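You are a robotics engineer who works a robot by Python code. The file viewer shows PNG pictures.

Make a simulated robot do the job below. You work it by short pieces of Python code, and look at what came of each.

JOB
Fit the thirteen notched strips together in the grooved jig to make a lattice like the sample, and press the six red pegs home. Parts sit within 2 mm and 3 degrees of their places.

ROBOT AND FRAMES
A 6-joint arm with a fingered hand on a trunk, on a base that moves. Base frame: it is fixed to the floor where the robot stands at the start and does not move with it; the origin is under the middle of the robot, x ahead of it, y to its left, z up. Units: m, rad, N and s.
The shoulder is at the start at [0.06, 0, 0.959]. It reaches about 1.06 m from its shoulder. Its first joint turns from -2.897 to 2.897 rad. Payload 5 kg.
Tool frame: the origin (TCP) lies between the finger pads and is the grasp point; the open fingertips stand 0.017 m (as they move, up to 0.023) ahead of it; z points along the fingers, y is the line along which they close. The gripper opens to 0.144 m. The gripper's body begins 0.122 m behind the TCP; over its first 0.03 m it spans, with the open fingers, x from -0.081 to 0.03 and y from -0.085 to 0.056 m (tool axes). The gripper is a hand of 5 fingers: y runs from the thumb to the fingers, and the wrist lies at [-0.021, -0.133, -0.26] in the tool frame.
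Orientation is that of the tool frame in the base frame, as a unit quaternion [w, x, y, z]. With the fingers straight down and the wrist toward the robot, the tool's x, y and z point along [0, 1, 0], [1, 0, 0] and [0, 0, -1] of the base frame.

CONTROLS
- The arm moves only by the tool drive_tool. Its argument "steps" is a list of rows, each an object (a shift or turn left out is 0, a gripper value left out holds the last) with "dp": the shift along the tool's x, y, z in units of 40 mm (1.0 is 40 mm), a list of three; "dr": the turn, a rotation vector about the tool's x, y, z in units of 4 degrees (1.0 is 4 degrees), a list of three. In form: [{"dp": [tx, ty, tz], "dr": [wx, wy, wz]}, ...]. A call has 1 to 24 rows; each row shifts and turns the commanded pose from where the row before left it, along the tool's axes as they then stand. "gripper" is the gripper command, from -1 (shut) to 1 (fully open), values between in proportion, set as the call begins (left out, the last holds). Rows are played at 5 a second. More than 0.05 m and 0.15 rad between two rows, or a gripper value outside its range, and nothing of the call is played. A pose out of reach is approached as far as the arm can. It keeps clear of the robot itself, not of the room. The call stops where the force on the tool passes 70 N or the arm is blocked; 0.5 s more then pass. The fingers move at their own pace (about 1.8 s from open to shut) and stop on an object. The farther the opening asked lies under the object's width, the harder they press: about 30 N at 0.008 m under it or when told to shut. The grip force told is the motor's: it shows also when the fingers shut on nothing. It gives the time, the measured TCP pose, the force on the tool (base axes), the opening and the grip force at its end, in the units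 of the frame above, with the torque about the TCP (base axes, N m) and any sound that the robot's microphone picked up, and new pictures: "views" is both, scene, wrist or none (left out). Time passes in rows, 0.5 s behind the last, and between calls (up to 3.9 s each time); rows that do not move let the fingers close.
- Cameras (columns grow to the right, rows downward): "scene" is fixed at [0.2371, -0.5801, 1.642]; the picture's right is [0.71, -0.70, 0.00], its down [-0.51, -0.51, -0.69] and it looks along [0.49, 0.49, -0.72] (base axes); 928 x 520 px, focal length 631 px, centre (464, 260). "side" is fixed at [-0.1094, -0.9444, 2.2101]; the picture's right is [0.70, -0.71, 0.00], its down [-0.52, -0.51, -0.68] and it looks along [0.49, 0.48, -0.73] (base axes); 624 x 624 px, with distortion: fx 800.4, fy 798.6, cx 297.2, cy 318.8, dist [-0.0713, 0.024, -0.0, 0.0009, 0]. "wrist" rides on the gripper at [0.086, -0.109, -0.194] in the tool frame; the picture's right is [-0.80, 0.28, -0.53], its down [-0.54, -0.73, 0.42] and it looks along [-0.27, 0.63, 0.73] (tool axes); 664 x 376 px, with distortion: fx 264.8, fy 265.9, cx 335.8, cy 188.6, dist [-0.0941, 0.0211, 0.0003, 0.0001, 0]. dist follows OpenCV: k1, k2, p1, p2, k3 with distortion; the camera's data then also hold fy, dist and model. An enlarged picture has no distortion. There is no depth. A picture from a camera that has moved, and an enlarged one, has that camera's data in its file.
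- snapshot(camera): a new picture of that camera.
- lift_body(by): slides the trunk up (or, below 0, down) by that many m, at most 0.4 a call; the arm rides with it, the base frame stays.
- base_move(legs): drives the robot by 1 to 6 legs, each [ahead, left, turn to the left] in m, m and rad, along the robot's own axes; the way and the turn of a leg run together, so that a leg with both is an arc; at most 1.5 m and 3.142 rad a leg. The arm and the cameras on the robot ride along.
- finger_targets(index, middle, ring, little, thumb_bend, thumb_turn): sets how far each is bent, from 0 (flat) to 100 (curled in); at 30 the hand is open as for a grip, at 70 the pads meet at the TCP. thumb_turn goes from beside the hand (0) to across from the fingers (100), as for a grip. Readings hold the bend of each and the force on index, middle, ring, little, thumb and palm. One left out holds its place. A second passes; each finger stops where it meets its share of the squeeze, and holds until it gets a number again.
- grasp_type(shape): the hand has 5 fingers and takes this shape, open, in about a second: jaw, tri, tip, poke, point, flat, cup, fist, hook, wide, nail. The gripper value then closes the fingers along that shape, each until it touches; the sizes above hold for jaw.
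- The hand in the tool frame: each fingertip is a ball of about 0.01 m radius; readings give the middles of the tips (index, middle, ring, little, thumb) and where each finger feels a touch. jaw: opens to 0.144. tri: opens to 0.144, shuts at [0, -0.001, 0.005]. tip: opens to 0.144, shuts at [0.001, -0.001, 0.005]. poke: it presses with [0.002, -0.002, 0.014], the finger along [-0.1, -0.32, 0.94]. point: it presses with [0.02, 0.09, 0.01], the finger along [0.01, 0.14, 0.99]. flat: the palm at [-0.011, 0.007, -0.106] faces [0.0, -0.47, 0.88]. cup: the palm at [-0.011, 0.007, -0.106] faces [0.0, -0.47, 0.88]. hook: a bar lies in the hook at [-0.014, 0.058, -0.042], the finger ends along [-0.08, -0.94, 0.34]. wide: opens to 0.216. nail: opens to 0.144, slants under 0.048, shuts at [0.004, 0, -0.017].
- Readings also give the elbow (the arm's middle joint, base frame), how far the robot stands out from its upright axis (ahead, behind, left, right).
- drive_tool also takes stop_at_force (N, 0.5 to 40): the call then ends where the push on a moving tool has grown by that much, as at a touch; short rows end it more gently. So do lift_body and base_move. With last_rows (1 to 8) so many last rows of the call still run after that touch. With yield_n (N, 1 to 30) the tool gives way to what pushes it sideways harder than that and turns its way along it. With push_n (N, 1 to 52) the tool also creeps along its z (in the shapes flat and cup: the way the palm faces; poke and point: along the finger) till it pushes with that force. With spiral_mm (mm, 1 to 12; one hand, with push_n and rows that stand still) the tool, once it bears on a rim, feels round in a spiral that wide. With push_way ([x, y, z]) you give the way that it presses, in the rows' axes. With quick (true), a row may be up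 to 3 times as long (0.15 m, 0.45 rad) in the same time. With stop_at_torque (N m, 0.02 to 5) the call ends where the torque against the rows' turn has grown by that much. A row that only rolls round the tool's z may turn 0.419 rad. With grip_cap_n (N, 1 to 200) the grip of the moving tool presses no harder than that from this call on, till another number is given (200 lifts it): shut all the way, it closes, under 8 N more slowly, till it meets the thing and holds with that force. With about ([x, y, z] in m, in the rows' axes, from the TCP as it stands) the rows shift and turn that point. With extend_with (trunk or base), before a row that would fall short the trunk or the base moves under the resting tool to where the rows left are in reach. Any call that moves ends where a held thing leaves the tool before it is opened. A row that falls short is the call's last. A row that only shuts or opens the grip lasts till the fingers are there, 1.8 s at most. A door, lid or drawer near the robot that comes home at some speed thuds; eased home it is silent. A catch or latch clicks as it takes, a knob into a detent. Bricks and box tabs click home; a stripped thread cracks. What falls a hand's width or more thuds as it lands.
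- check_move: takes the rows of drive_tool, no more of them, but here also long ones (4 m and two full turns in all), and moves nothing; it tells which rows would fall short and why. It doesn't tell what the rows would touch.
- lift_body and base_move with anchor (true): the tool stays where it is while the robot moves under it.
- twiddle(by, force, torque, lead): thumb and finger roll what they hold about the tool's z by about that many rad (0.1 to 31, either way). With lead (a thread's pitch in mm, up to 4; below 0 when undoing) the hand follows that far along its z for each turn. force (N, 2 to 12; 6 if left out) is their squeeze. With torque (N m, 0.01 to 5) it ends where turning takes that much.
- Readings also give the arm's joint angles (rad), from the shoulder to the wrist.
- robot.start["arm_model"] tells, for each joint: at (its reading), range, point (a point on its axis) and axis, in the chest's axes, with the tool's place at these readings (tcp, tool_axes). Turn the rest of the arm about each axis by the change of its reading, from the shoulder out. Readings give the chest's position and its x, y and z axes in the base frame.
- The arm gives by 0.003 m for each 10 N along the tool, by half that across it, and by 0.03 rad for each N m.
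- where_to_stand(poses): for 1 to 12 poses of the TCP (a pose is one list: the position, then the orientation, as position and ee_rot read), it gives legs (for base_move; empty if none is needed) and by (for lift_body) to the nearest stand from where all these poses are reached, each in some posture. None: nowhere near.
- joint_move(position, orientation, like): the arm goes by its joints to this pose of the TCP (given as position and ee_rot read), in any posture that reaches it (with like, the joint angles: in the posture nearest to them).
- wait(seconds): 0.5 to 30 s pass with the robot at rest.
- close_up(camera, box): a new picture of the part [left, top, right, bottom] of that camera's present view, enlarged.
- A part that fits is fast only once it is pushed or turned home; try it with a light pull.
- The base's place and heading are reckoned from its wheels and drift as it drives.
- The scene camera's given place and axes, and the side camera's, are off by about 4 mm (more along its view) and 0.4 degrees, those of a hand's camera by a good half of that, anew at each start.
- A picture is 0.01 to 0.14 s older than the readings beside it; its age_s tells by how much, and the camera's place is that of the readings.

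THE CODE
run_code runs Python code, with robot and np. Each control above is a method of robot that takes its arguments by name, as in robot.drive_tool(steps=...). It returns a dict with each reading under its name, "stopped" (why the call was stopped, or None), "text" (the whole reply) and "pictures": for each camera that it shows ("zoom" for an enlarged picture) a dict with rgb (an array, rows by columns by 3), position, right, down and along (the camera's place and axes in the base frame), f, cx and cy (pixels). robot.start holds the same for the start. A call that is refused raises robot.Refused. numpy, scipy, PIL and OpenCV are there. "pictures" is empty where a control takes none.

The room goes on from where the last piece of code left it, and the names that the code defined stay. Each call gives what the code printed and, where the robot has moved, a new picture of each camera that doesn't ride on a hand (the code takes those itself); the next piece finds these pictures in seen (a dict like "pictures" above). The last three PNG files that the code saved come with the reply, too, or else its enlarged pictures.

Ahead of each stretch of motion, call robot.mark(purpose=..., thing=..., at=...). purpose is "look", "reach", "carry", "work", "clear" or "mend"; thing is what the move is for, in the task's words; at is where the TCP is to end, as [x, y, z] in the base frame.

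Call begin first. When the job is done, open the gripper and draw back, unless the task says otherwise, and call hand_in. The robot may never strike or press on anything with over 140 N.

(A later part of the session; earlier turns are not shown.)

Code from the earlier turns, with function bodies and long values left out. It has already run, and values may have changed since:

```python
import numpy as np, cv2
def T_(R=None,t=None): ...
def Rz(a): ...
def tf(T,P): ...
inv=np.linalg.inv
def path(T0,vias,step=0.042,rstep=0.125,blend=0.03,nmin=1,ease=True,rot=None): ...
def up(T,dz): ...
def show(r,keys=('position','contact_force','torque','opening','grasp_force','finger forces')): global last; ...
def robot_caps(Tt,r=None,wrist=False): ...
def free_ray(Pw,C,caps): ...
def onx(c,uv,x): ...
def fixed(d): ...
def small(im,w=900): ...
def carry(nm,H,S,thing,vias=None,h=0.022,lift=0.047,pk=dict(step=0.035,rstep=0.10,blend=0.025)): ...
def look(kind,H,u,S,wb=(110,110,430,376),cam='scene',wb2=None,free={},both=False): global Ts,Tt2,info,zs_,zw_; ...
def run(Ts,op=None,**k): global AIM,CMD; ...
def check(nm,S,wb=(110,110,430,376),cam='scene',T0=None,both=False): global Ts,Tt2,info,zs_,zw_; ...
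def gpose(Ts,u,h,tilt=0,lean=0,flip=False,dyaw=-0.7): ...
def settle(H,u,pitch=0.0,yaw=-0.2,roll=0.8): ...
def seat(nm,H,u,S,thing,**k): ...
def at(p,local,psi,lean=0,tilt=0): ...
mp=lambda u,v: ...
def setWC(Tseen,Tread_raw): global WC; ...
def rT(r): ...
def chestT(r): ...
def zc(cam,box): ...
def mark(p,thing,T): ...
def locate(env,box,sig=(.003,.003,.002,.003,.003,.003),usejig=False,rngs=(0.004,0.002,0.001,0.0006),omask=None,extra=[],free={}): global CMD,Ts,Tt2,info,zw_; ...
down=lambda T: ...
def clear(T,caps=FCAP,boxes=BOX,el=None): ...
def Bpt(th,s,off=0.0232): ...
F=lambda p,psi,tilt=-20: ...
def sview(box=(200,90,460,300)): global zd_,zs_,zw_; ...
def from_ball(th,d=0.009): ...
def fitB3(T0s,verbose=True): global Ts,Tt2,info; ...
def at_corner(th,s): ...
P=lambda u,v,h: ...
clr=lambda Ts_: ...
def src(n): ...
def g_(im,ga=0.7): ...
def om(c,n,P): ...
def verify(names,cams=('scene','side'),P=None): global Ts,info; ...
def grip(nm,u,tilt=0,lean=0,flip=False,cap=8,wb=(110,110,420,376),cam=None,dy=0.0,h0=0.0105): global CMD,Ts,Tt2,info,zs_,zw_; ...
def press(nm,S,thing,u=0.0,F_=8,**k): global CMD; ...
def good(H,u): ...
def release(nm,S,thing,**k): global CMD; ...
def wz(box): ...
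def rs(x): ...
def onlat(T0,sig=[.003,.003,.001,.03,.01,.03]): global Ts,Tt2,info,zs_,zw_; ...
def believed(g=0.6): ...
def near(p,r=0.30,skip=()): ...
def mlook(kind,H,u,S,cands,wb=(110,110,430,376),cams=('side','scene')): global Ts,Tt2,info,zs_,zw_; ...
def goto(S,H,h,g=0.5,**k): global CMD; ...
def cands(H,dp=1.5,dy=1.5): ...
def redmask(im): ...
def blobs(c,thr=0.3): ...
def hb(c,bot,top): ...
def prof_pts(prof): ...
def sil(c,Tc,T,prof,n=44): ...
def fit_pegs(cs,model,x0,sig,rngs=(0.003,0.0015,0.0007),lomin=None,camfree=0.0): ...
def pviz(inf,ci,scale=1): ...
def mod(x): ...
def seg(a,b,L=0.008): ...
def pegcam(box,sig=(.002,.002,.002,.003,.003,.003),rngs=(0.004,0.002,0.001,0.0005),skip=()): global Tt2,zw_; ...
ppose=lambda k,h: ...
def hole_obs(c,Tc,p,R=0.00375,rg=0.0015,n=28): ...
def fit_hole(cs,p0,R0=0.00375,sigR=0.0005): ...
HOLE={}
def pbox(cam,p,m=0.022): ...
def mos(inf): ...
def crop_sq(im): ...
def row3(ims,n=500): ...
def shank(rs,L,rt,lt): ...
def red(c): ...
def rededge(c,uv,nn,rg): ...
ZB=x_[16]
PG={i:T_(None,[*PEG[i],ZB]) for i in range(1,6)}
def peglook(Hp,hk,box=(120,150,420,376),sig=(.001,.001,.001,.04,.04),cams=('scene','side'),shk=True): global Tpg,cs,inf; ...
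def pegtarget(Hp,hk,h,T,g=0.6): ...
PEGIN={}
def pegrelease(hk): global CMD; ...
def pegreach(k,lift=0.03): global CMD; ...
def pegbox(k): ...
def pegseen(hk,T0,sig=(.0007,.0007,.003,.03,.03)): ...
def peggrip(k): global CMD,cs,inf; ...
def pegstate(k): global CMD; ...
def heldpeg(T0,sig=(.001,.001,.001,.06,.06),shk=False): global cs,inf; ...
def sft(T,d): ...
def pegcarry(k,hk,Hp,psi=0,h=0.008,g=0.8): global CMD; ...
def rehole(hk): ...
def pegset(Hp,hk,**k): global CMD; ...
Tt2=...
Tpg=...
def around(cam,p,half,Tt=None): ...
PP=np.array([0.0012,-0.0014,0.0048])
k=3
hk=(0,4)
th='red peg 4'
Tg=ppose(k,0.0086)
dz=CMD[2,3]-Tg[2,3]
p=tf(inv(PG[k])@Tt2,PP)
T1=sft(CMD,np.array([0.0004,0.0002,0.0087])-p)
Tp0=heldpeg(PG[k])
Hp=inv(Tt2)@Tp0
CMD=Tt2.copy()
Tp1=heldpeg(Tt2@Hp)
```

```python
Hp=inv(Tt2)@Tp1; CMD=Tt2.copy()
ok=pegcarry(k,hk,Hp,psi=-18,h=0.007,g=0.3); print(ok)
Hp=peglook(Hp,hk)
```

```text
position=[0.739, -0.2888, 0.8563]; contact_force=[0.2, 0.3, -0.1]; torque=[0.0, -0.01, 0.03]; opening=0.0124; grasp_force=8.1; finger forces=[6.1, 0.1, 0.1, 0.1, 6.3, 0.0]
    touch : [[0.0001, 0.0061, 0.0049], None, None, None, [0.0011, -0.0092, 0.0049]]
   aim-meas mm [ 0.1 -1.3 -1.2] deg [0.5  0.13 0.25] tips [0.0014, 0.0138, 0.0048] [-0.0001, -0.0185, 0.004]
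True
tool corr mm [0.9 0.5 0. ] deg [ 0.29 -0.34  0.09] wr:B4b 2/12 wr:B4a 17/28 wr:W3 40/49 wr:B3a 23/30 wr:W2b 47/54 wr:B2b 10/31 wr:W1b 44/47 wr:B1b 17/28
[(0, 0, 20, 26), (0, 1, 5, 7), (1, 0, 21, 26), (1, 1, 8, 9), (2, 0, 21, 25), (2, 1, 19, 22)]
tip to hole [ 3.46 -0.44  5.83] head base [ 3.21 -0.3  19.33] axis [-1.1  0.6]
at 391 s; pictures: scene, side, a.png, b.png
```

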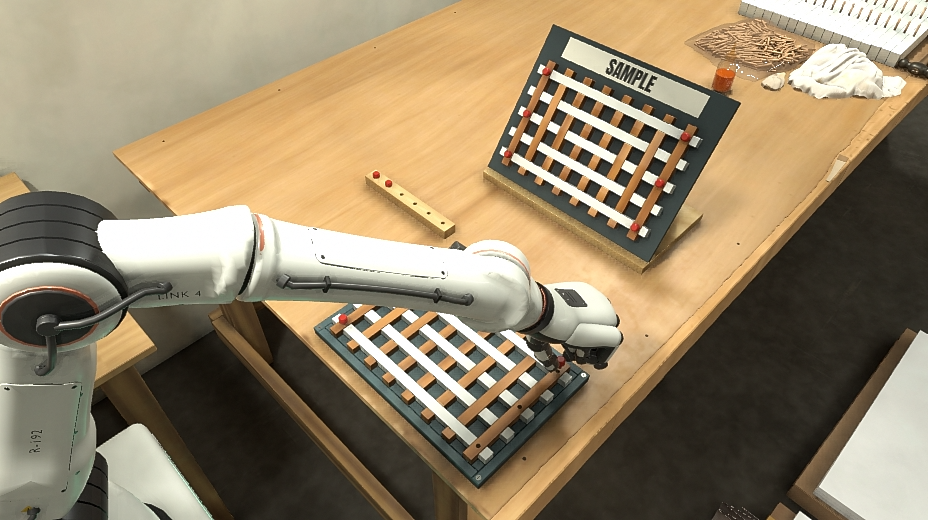

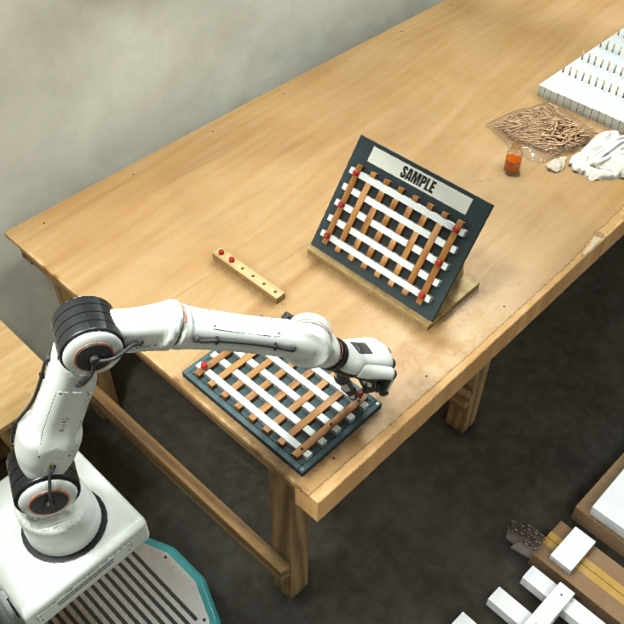

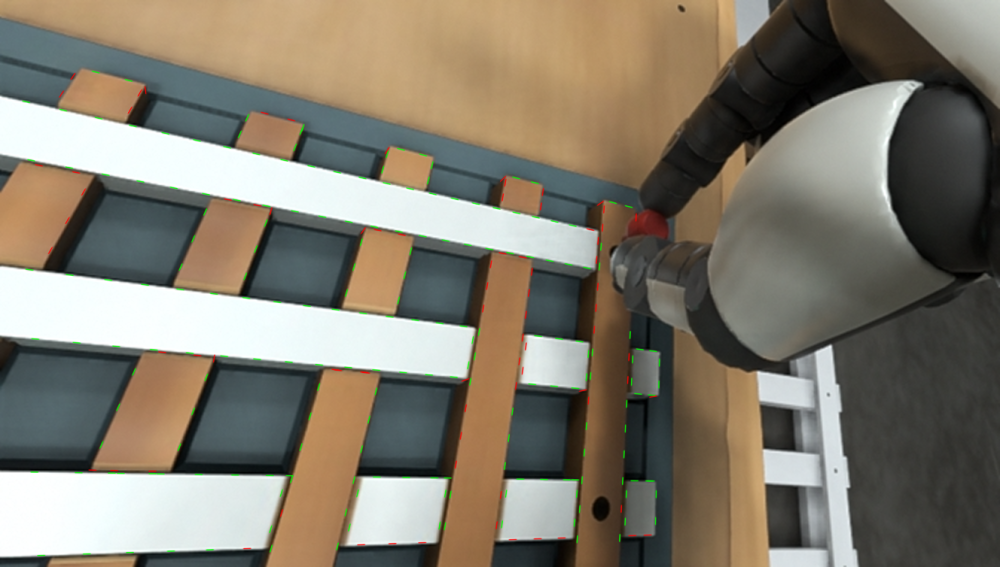

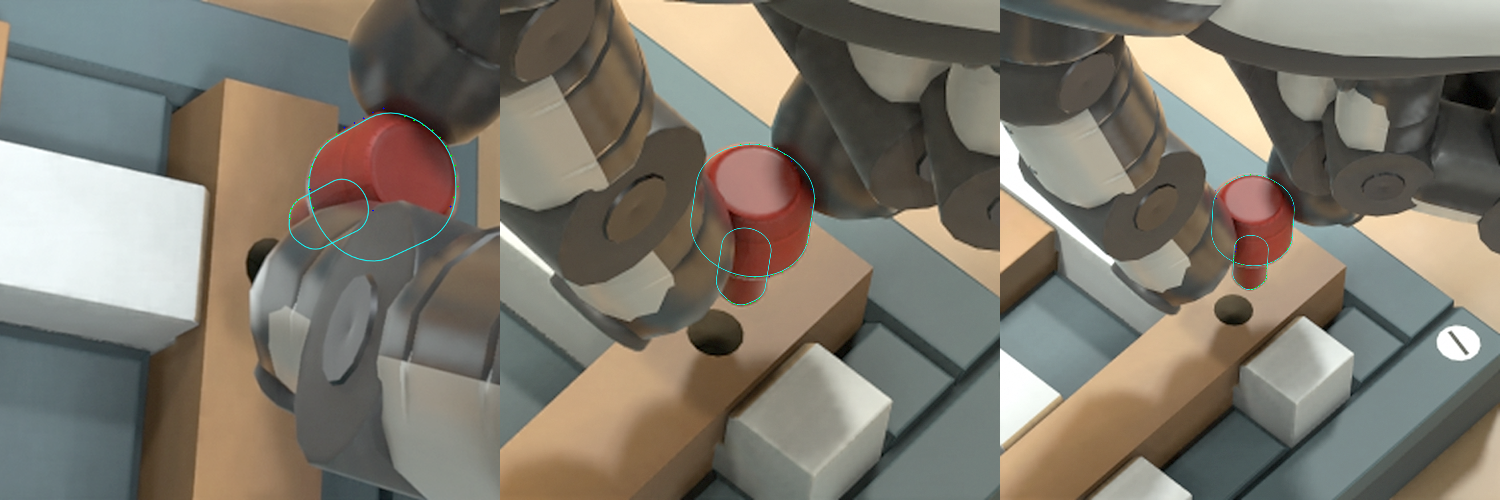

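```python
Hp,ok=pegset(Hp,hk); print(ok)
print(np.round(tf(inv(Tpg)@Tt2,np.array(last['fingertips'])[[0,4]])*1e3,1))
```

```text
hole moved [-0.   -0.12  0.  ] (51, 54)
   seen-aim mm [0.8 2.4 1.3] deg [-0.19 -0.28 -0.25]
position=[0.7354, -0.2885, 0.8533]; contact_force=[-0.2, 0.7, 0.6]; torque=[-0.02, 0.01, 0.02]; opening=0.0124; grasp_force=7.8; finger forces=[6.2, 0.1, 0.0, 0.0, 6.2, 0.1]
    touch : [[0.0001, 0.0062, 0.0048], None, None, None, [0.0013, -0.0088, 0.0049]]
   aim-meas mm [0.9 1.4 1. ] deg [ 0.44 -0.29  0.05] tips [0.0014, 0.0138, 0.0048] [-0.0001, -0.0185, 0.004]
tool corr mm [ 1.  -0.   0.1] deg [ 0.35 -0.28  0.1 ] wr:B4b 2/13 wr:B4a 17/29 wr:W3 39/49 wr:B3a 23/31 wr:W2b 45/52 wr:B2b 12/34 wr:W1b 45/47 wr:B1b 15/25
[(0, 0, 22, 27), (1, 0, 25, 29), (1, 1, 3, 10), (2, 0, 13, 27), (2, 1, 16, 22)]
tip to hole [0.23 0.02 2.44] head base [-0.22  0.15 15.93] axis [-1.9  0.5]
   seen-aim mm [-0.2 -0.3 -0.1] deg [ 0.07  0.08 -0.06]
STOP: stopped in row 5: the force on the tool changed by as much as was asked; the commanded pos; position=[0.7355, -0.2896, 0.8476]; contact_force=[-0.1, -0.2, -0.4]; torque=[0.03, 0.02, 0.02]; opening=0.0117; grasp_force=8.6; finger forces=[6.3, 0.0, 0.1, 0.0, 6.6, 0.0]
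    touch : [[-0.0005, 0.0061, 0.0056], None, None, None, [0.0019, -0.009, 0.0056]]
   aim-meas mm [1.7 0.4 5.9] deg [ 0.34 -0.19  0.09] tips [0.0014, 0.0138, 0.0048] [0.0011, -0.0167, 0.0044]
tool corr mm [0.7 0.6 0.7] deg [ 0.32 -0.24  0.18] wr:B4b 2/9 wr:B4a 17/28 wr:W3 42/49 wr:B3a 24/31 wr:W2b 44/51 wr:B2b 11/33 wr:W1b 26/51 wr:B1b 13/22
[(0, 0, 21, 25), (1, 0, 19, 28), (2, 0, 22, 28)]
tip to hole [ 0.29  0.46 -4.9 ] head base [0.34 0.81 8.59] axis [0.2 1.5]
position=[0.7368, -0.2899, 0.843]; contact_force=[-0.6, 0.8, 4.9]; torque=[0.02, 0.01, 0.0]; opening=0.013; grasp_force=8.1; finger forces=[7.6, 0.0, 0.0, 0.0, 8.0, 0.1]
    mean force : [-0.26, -0.12, 4.64]
    touch : [[0.0, 0.0069, 0.0049], None, None, None, [0.0014, -0.0082, 0.0046]]
   aim-meas mm [ 2.1 -0.3  2.7] deg [ 0.64 -0.19  0.08] tips [0.0014, 0.0138, 0.0048] [0.0011, -0.0167, 0.0044]
tool corr mm [1.7 1.  0.2] deg [ 0.29 -0.38  0.07] wr:B4b 4/10 wr:B4a 17/28 wr:W3 44/49 wr:B3a 26/30 wr:W2b 45/51 wr:B2b 9/31 wr:W1b 16/50 wr:B1b 14/21
[(0, 0, 24, 28), (1, 0, 22, 30), (2, 0, 25, 31)]
tip to hole [ 0.74 -0.14 -8.53] head base [1.09 0.02 4.97] axis [1.5 0.7]
True
[[ 14.5  -0.2   9.2]
 [-16.   -0.5   8.3]]
at 395 s; pictures: scene, side, a.png, b.png
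```

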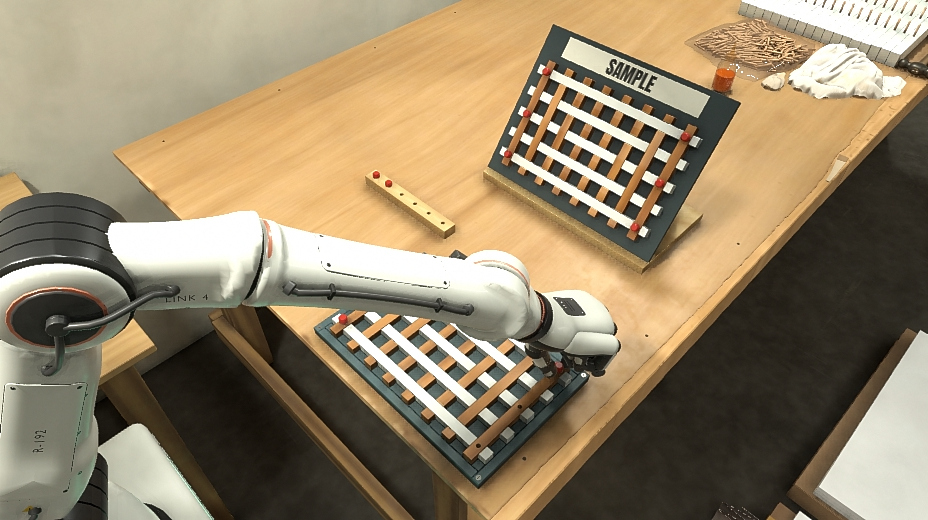

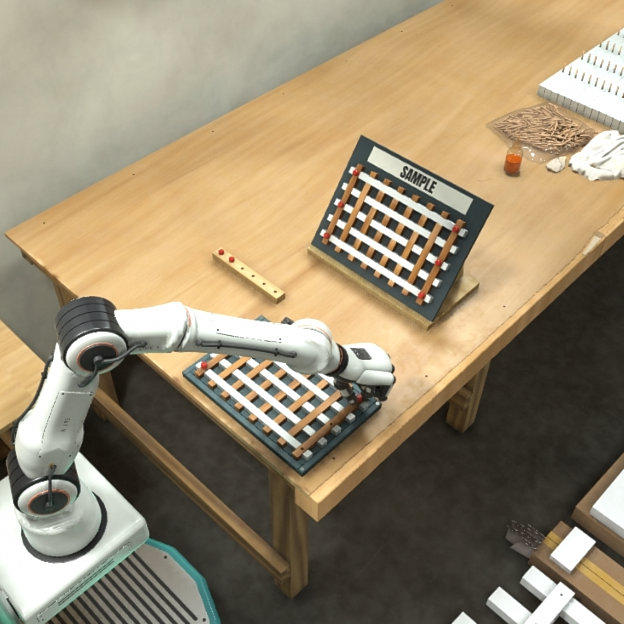

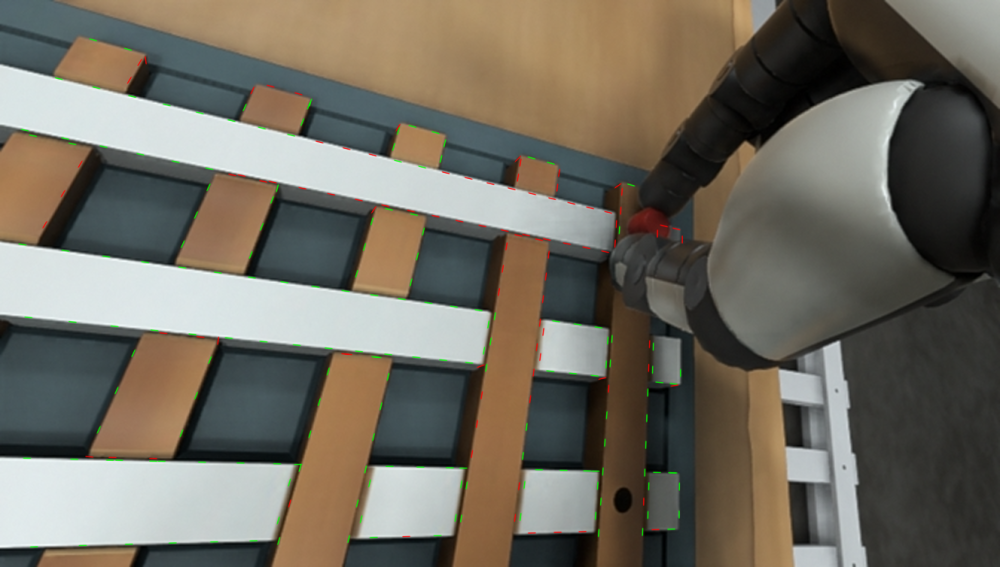

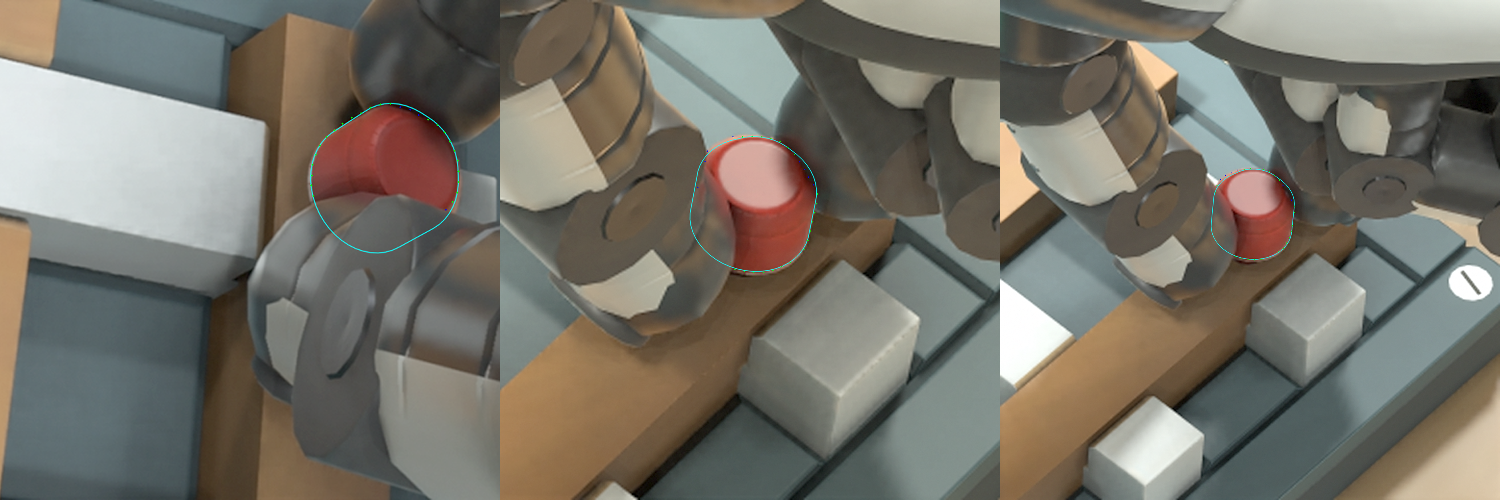

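```python
pegrelease(hk)
PEGIN[hk],_,_=pegseen(hk,Tpg)
k=4; hk=(0,2); th='red peg 5'
CMD=rT(last)
p=pegreach(k,lift=0.032)
```

```text
position=[0.7358, -0.2882, 0.8402]; contact_force=[0.6, -0.5, 0.9]; torque=[0.01, -0.02, 0.0]; opening=0.0234; grasp_force=0.0; finger forces=[0.0, 0.0, 0.0, 0.0, 1.1, 0.0]
    mean force : [-0.05, -0.29, 1.23]
    touch : [None, None, None, None, [0.0008, -0.0259, 0.0162]]
   aim-meas mm [ 0.3  2.2 -2.3] deg [ 0.33 -0.36  0.06] tips [0.0013, 0.0198, 0.0057] [0.0006, -0.0227, 0.0035]
(0, 4) head base [-0.56 -0.17  5.89] axis [0.  1.5] [(36, 39), (40, 44)]
position=[0.849, 0.2456, 0.8515]; contact_force=[-0.6, 0.7, -0.3]; torque=[-0.01, 0.01, 0.0]; opening=0.0241; grasp_force=0.0; finger forces=[0.0, 0.0, 0.1, 0.1, 0.0, 0.0]
   aim-meas mm [ 0.8 -1.1  1.5] deg [-0.35  0.   -0.12] tips [-0.0005, 0.0211, 0.0059] [0.0001, -0.0235, 0.0033]
tool corr mm [1.1 0.  0.2] deg [ 0.03 -0.05 -0.06] [(4, 13, 20), (5, 44, 44), ('blk', 27, 27)]
   seen-aim mm [ 0.1  3.1 -1.1] deg [0.31 0.1  0.08]
pinch in peg frame [ 3.1  0.1 30.2]
at 401 s; pictures: scene, side, a.png
```

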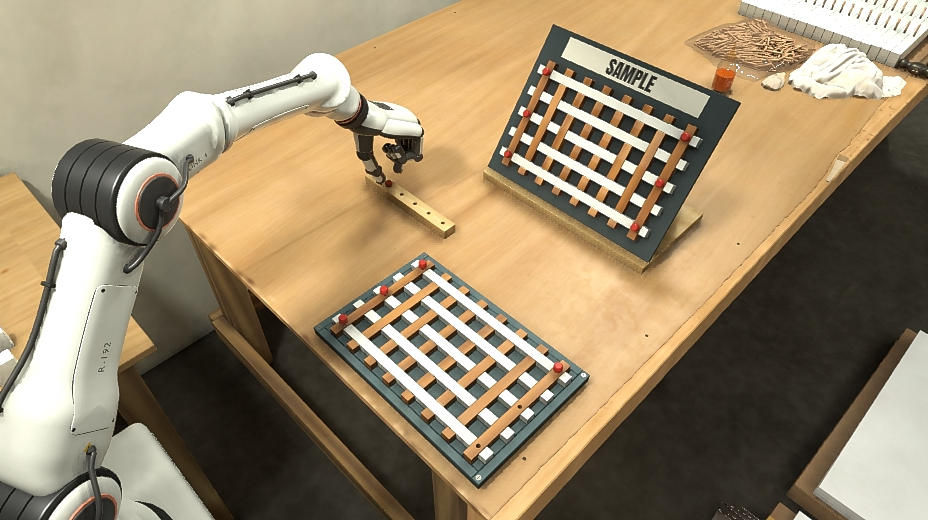

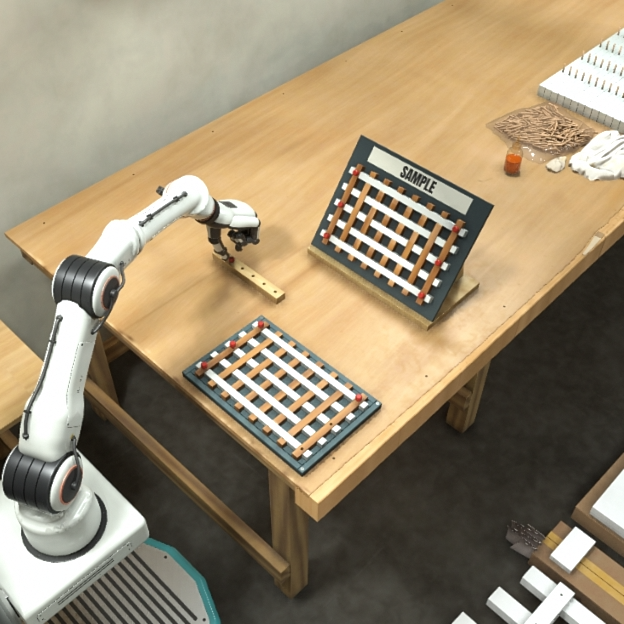

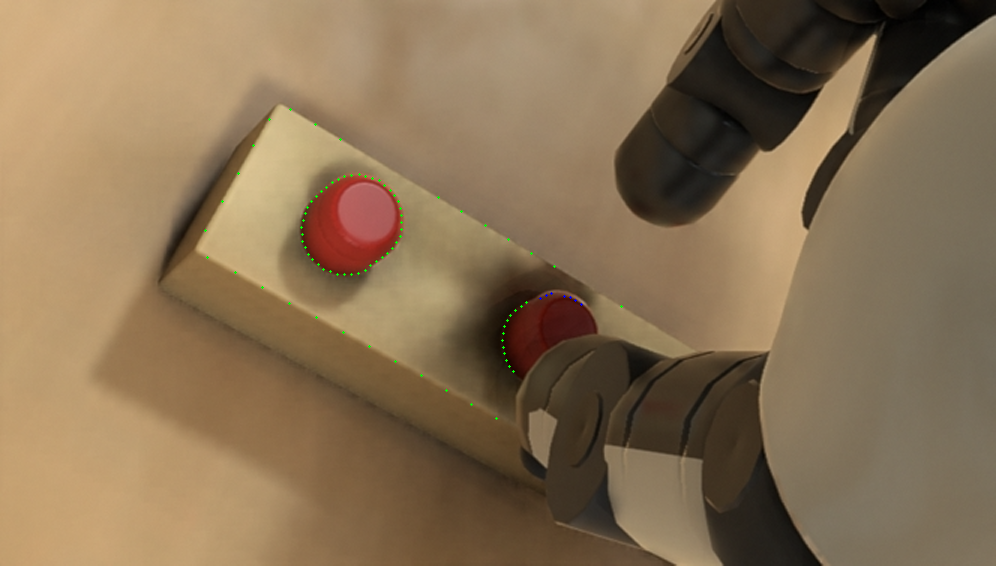

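```python
Tg=ppose(k,0.0086); dz=CMD[2,3]-Tg[2,3]
r=run([up(Tg,dz*f) for f in (0.8,0.52,0.25,0.06,0)],stop_at_force=3)
bl=pegstate(k); p=tf(inv(PG[k])@Tt2,PP); print('pinch in peg frame',np.round(p*1e3,1))
```

```text
position=[0.8457, 0.2453, 0.83]; contact_force=[0.2, 0.7, -0.2]; torque=[-0.01, -0.02, 0.0]; opening=0.0241; grasp_force=0.0; finger forces=[0.0, 0.1, 0.1, 0.0, 0.2, 0.0]
   aim-meas mm [1.1 2.2 0.4] deg [-0.35  0.   -0.12] tips [-0.0005, 0.0211, 0.0059] [0.0001, -0.0235, 0.0033]
tool corr mm [-0.1 -0.7  0.8] deg [-0.01  0.03  0.04] [(5, 43, 44), ('blk', 23, 23)]
balls [[21.8, -2.8, 7.9], [-22.8, -2.1, 10.0]] touch []
pinch in peg frame [-0.7 -1.1  8.8]
at 402 s; pictures: scene, side, a.png
```

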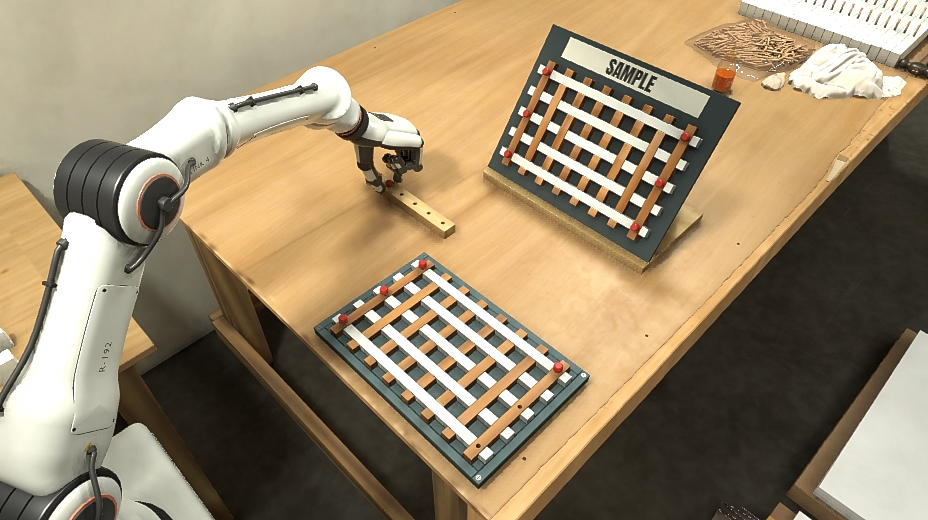

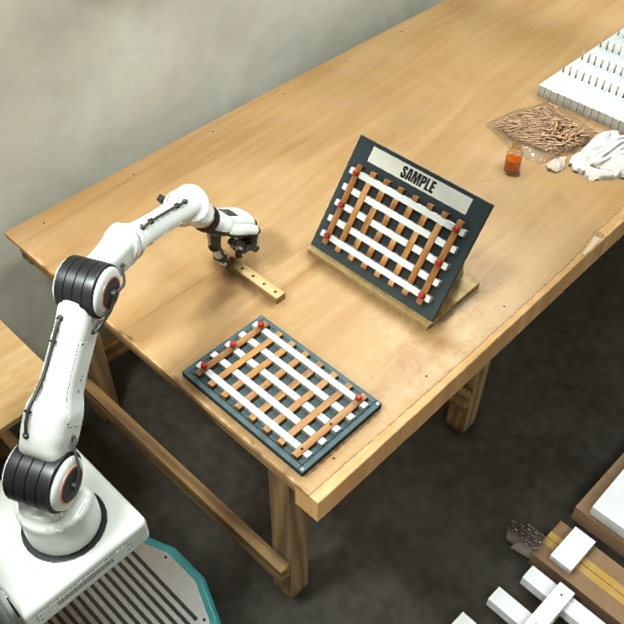

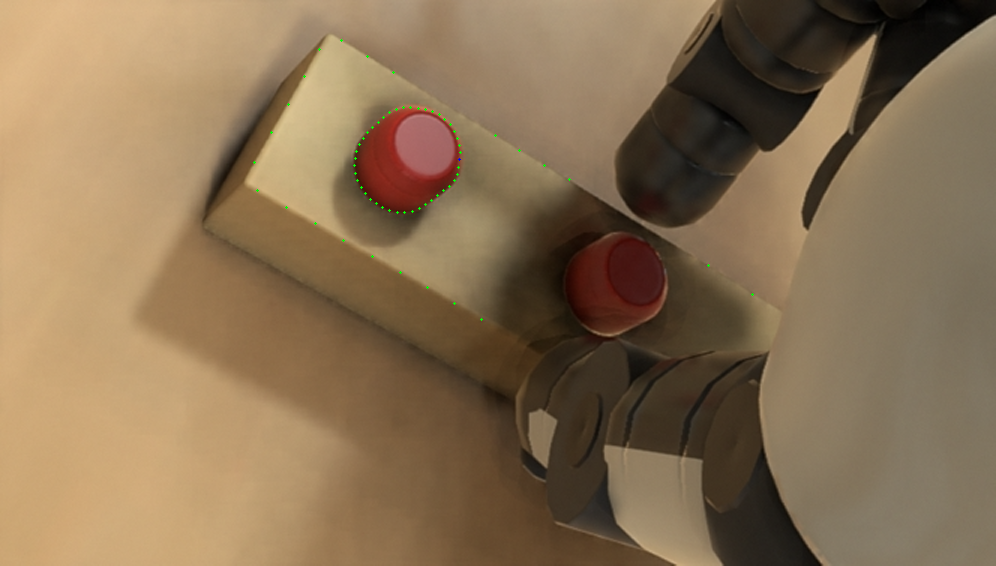

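```python
goal=np.array([0.0004,0.0002,0.0086])
r=run([sft(CMD,goal-p)])
bl=pegstate(k); p=tf(inv(PG[k])@Tt2,PP); print('pinch in peg frame',np.round(p*1e3,1))
if abs(p[1]-goal[1])<0.0009 and abs(p[0]-goal[0])<0.0015 and p[2]<0.0098:
    r=run([sft(CMD,goal-p)]*3,op=0.0,grip_cap_n=8)
    bl=pegstate(k); Tp0=heldpeg(PG[k])
```

```text
position=[0.8476, 0.245, 0.8286]; contact_force=[0.0, -0.1, 0.3]; torque=[0.0, 0.06, -0.01]; opening=0.024; grasp_force=0.1; finger forces=[0.0, 0.0, 0.0, 0.1, 0.8, 0.0]
    touch : [None, None, None, None, [0.0003, -0.0166, 0.0121]]
   aim-meas mm [ 1.6  0.8 -1. ] deg [0.01 0.1  0.02] tips [-0.0005, 0.0211, 0.0059] [0.0001, -0.0235, 0.0033]
tool corr mm [0.  0.7 0.1] deg [-0.02  0.04  0.05] [(5, 44, 44), ('blk', 23, 23)]
balls [[22.7, -1.7, 7.8], [-21.9, -1.0, 9.9]] touch [[-14.9, -0.8, 1.2]]
pinch in peg frame [0.2 0.  8.6]
position=[0.8476, 0.2465, 0.8303]; contact_force=[-0.8, 0.3, 4.6]; torque=[0.01, 0.04, 0.0]; opening=0.0162; grasp_force=8.4; finger forces=[6.2, 0.0, 0.0, 0.0, 6.3, 0.0]
    mean force : [-0.04, -0.22, 3.0]
    touch : [[0.0015, 0.0079, 0.008], None, None, None, [0.0007, -0.0104, 0.0081]]
   aim-meas mm [0.1 0.8 0.7] deg [ 0.31 -0.01  0.07] tips [0.0025, 0.0142, 0.0059] [0.0003, -0.0173, 0.0028]
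tool corr mm [0.6 1.9 0.7] deg [-0.01  0.03  0.06] [(5, 44, 44), ('blk', 25, 25)]
balls [[16.3, 1.6, 9.5], [-15.2, -0.5, 12.1]] touch [[10.0, 0.6, 7.3], [-8.3, -0.1, 6.9]]
peg [0.37 0.08 0.53] axis [0.3 1.5] [(0, 16, 20), (1, 26, 26), (2, 27, 27)]
balls in peg [[15.9, 1.3, 9.0], [-15.7, -0.9, 11.5]] touch [[9.6, 0.3, 6.8], [-8.7, -0.4, 6.4]]
at 404 s; pictures: scene, side, a.png, b.png
```

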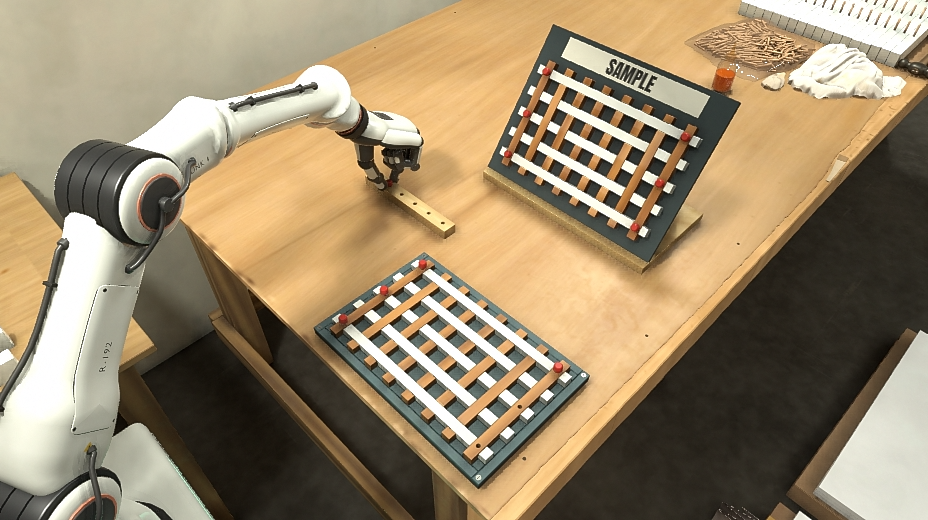

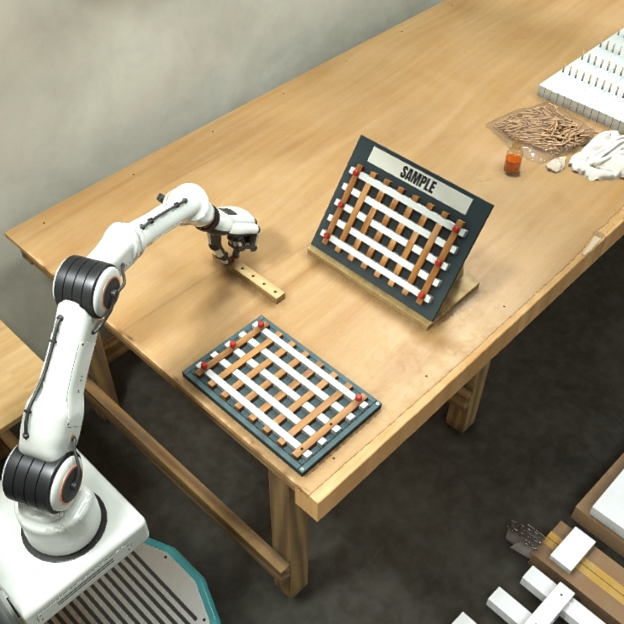

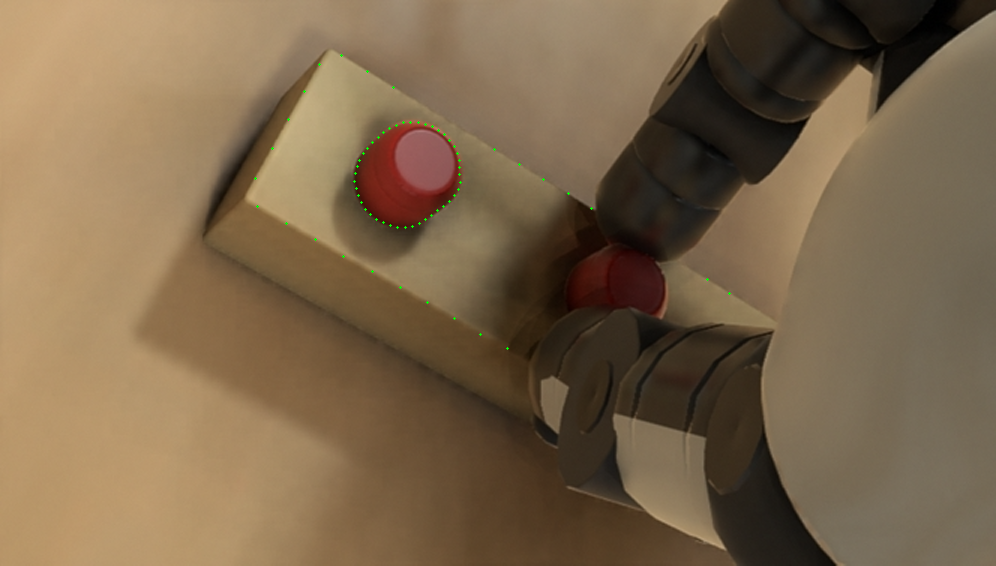

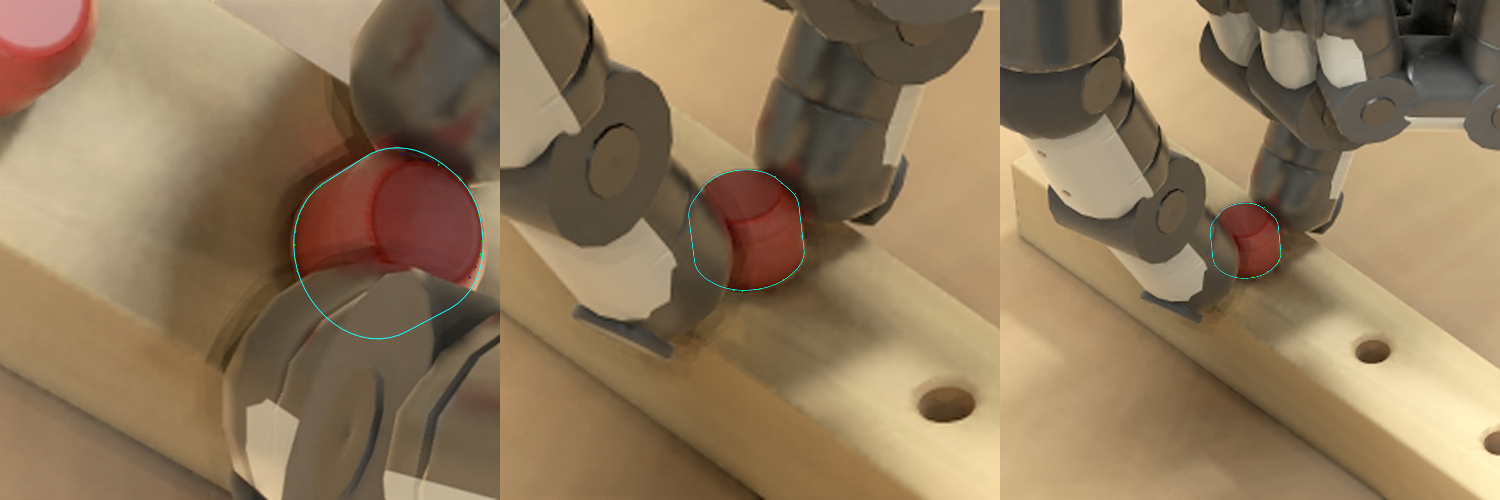

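```python
Hp=inv(Tt2)@Tp0; CMD=Tt2.copy(); mark('carry',th,HOLE[hk]+[0,0,0.02])
r=run([up(CMD,d_) for d_ in (0.0015,0.0035,0.006,0.008,0.009)])
bl=pegstate(k); Tp1=heldpeg(Tt2@Hp); print('out of block',np.round((Tp1[:3,3]-PG[k][:3,3])*1e3,1))
```

```text
position=[0.847, 0.2475, 0.8393]; contact_force=[0.1, -0.7, -1.3]; torque=[0.03, 0.01, -0.03]; opening=0.0156; grasp_force=7.3; finger forces=[5.3, 0.0, 0.0, 0.0, 5.3, 0.1]
    touch : [[0.0008, 0.0061, 0.0053], None, None, None, [0.0014, -0.0088, 0.0063]]
   aim-meas mm [-0.8  1.6 -1. ] deg [0.07 0.11 0.03] tips [0.0025, 0.0142, 0.0059] [0.0003, -0.0173, 0.0028]
tool corr mm [ 0.3 -0.2  0.1] deg [-0.01  0.03  0.02] [(5, 42, 44), ('blk', 27, 27)]
balls [[16.4, 2.2, 16.0], [-15.1, 0.0, 18.7]] touch [[8.3, 0.5, 16.5], [-6.6, 1.1, 15.3]]
peg [-0.24  0.05  0.23] axis [1.4 1.9] [(0, 19, 25), (1, 25, 25), (2, 22, 25)]
balls in peg [[16.0, 1.2, 9.1], [-15.6, -1.1, 11.0]] touch [[7.8, -0.5, 9.3], [-7.0, 0.1, 7.8]]
out of block [0.3 0.7 7.3]
at 406 s; pictures: scene, side, a.png, b.png
```

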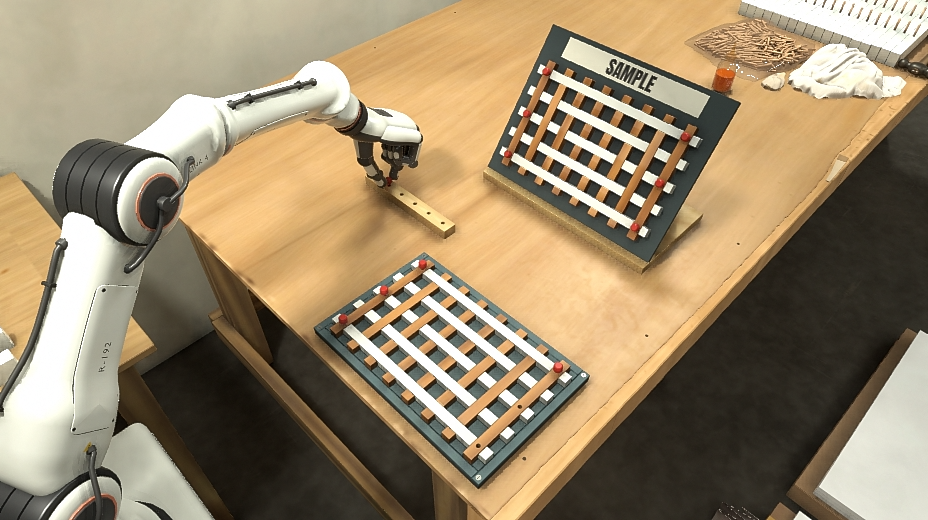

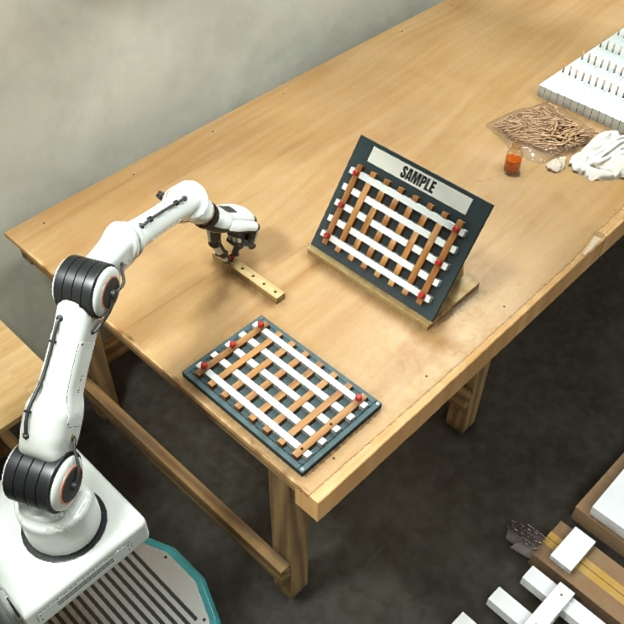

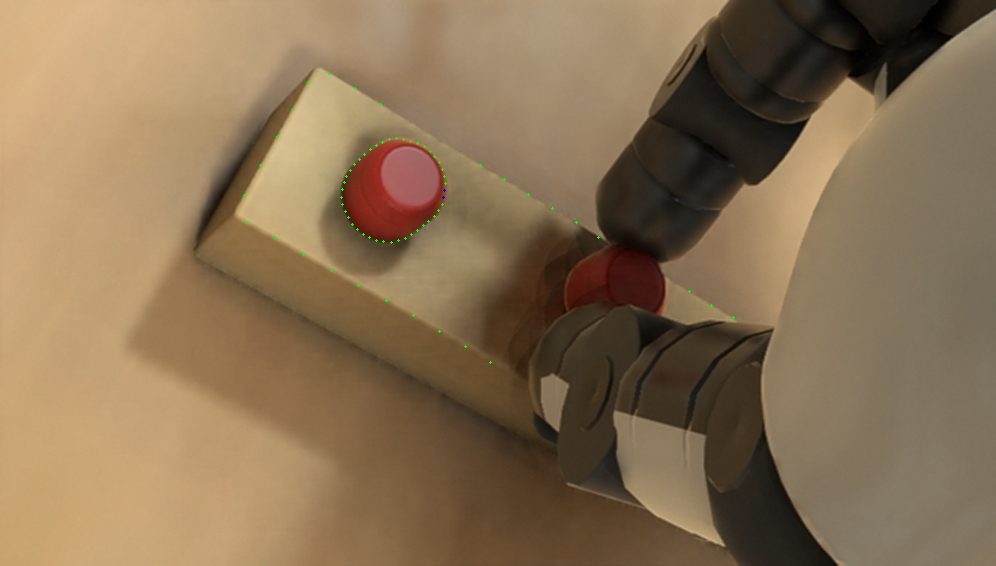

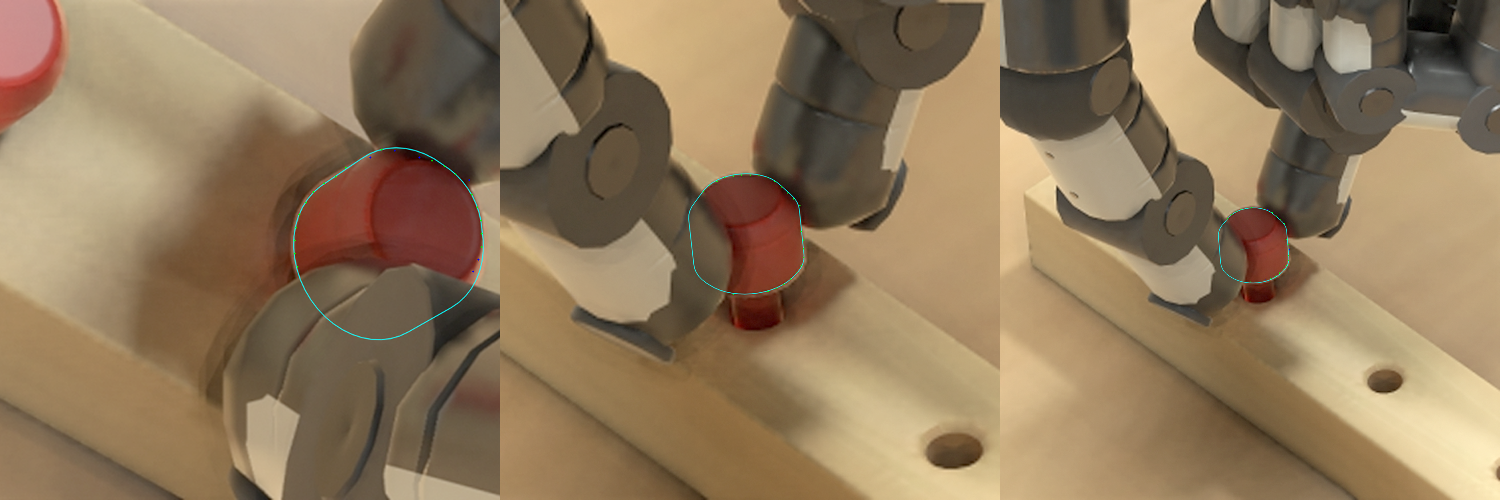

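```python
def pegcarry2(k,hk,Hp,psi=0,h=0.007,g=0.3,bias=(-0.0015,0,0)):
    global CMD
    T0=T_(Rz(np.radians(psi)),[0,0,0])@CMD; Tp=sft(pegtarget(Hp,hk,0.0,T0,g=g),bias); mark('carry',th,up(Tp,-0.008))
    out=(CMD@Hp)[2,3]-ZB; a_=up(CMD,0.019-out); b_=up(CMD,0.054-out); c_=up(Tp,0.03); d_=c_[:3,3]-b_[:3,3]; d_[2]=0; d_/=np.linalg.norm(d_); b_[:3,3]+=d_*0.018; c_[:3,3]-=d_*0.018
    r=run(path(CMD,[a_,b_,c_,up(Tp,h)],step=0.026,blend=0.009))
    if not r['stopped']: PG.pop(k)
    return not r['stopped']
Hp=inv(Tt2)@Tp1; CMD=Tt2.copy()
ok=pegcarry2(k,hk,Hp,psi=-14); print(ok)
Hp=peglook(Hp,hk)
```

```text
position=[0.6468, -0.287, 0.857]; contact_force=[0.3, -0.5, 0.7]; torque=[0.0, -0.01, -0.02]; opening=0.0156; grasp_force=7.6; finger forces=[5.2, 0.1, 0.0, 0.1, 5.0, 0.1]
    touch : [[0.0005, 0.0067, 0.0047], None, None, None, [0.0008, -0.0085, 0.005]]
   aim-meas mm [-0.9  2.1 -0.1] deg [-0.07  0.03  0.21] tips [0.0025, 0.0142, 0.0059] [0.0003, -0.0173, 0.0028]
True
tool corr mm [ 1.4  0.6 -0.5] deg [ 0.08 -0.08  0.15] wr:B4b 2/14 wr:B4a 27/40 wr:W3 46/51 wr:B3a 31/40 wr:W2b 39/42 wr:W2a 44/53 wr:B2b 23/53 wr:W1b 20/29 wr:W1a 25/45 wr:B1b 16/42
[(0, 0, 21, 25), (1, 0, 20, 30), (1, 1, 5, 6), (2, 0, 23, 29), (2, 1, 18, 21)]
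tip to hole [0.11 1.16 5.9 ] head base [-0.3   1.44 19.39] axis [-1.8  1.2]
at 412 s; pictures: scene, side, a.png, b.png
```

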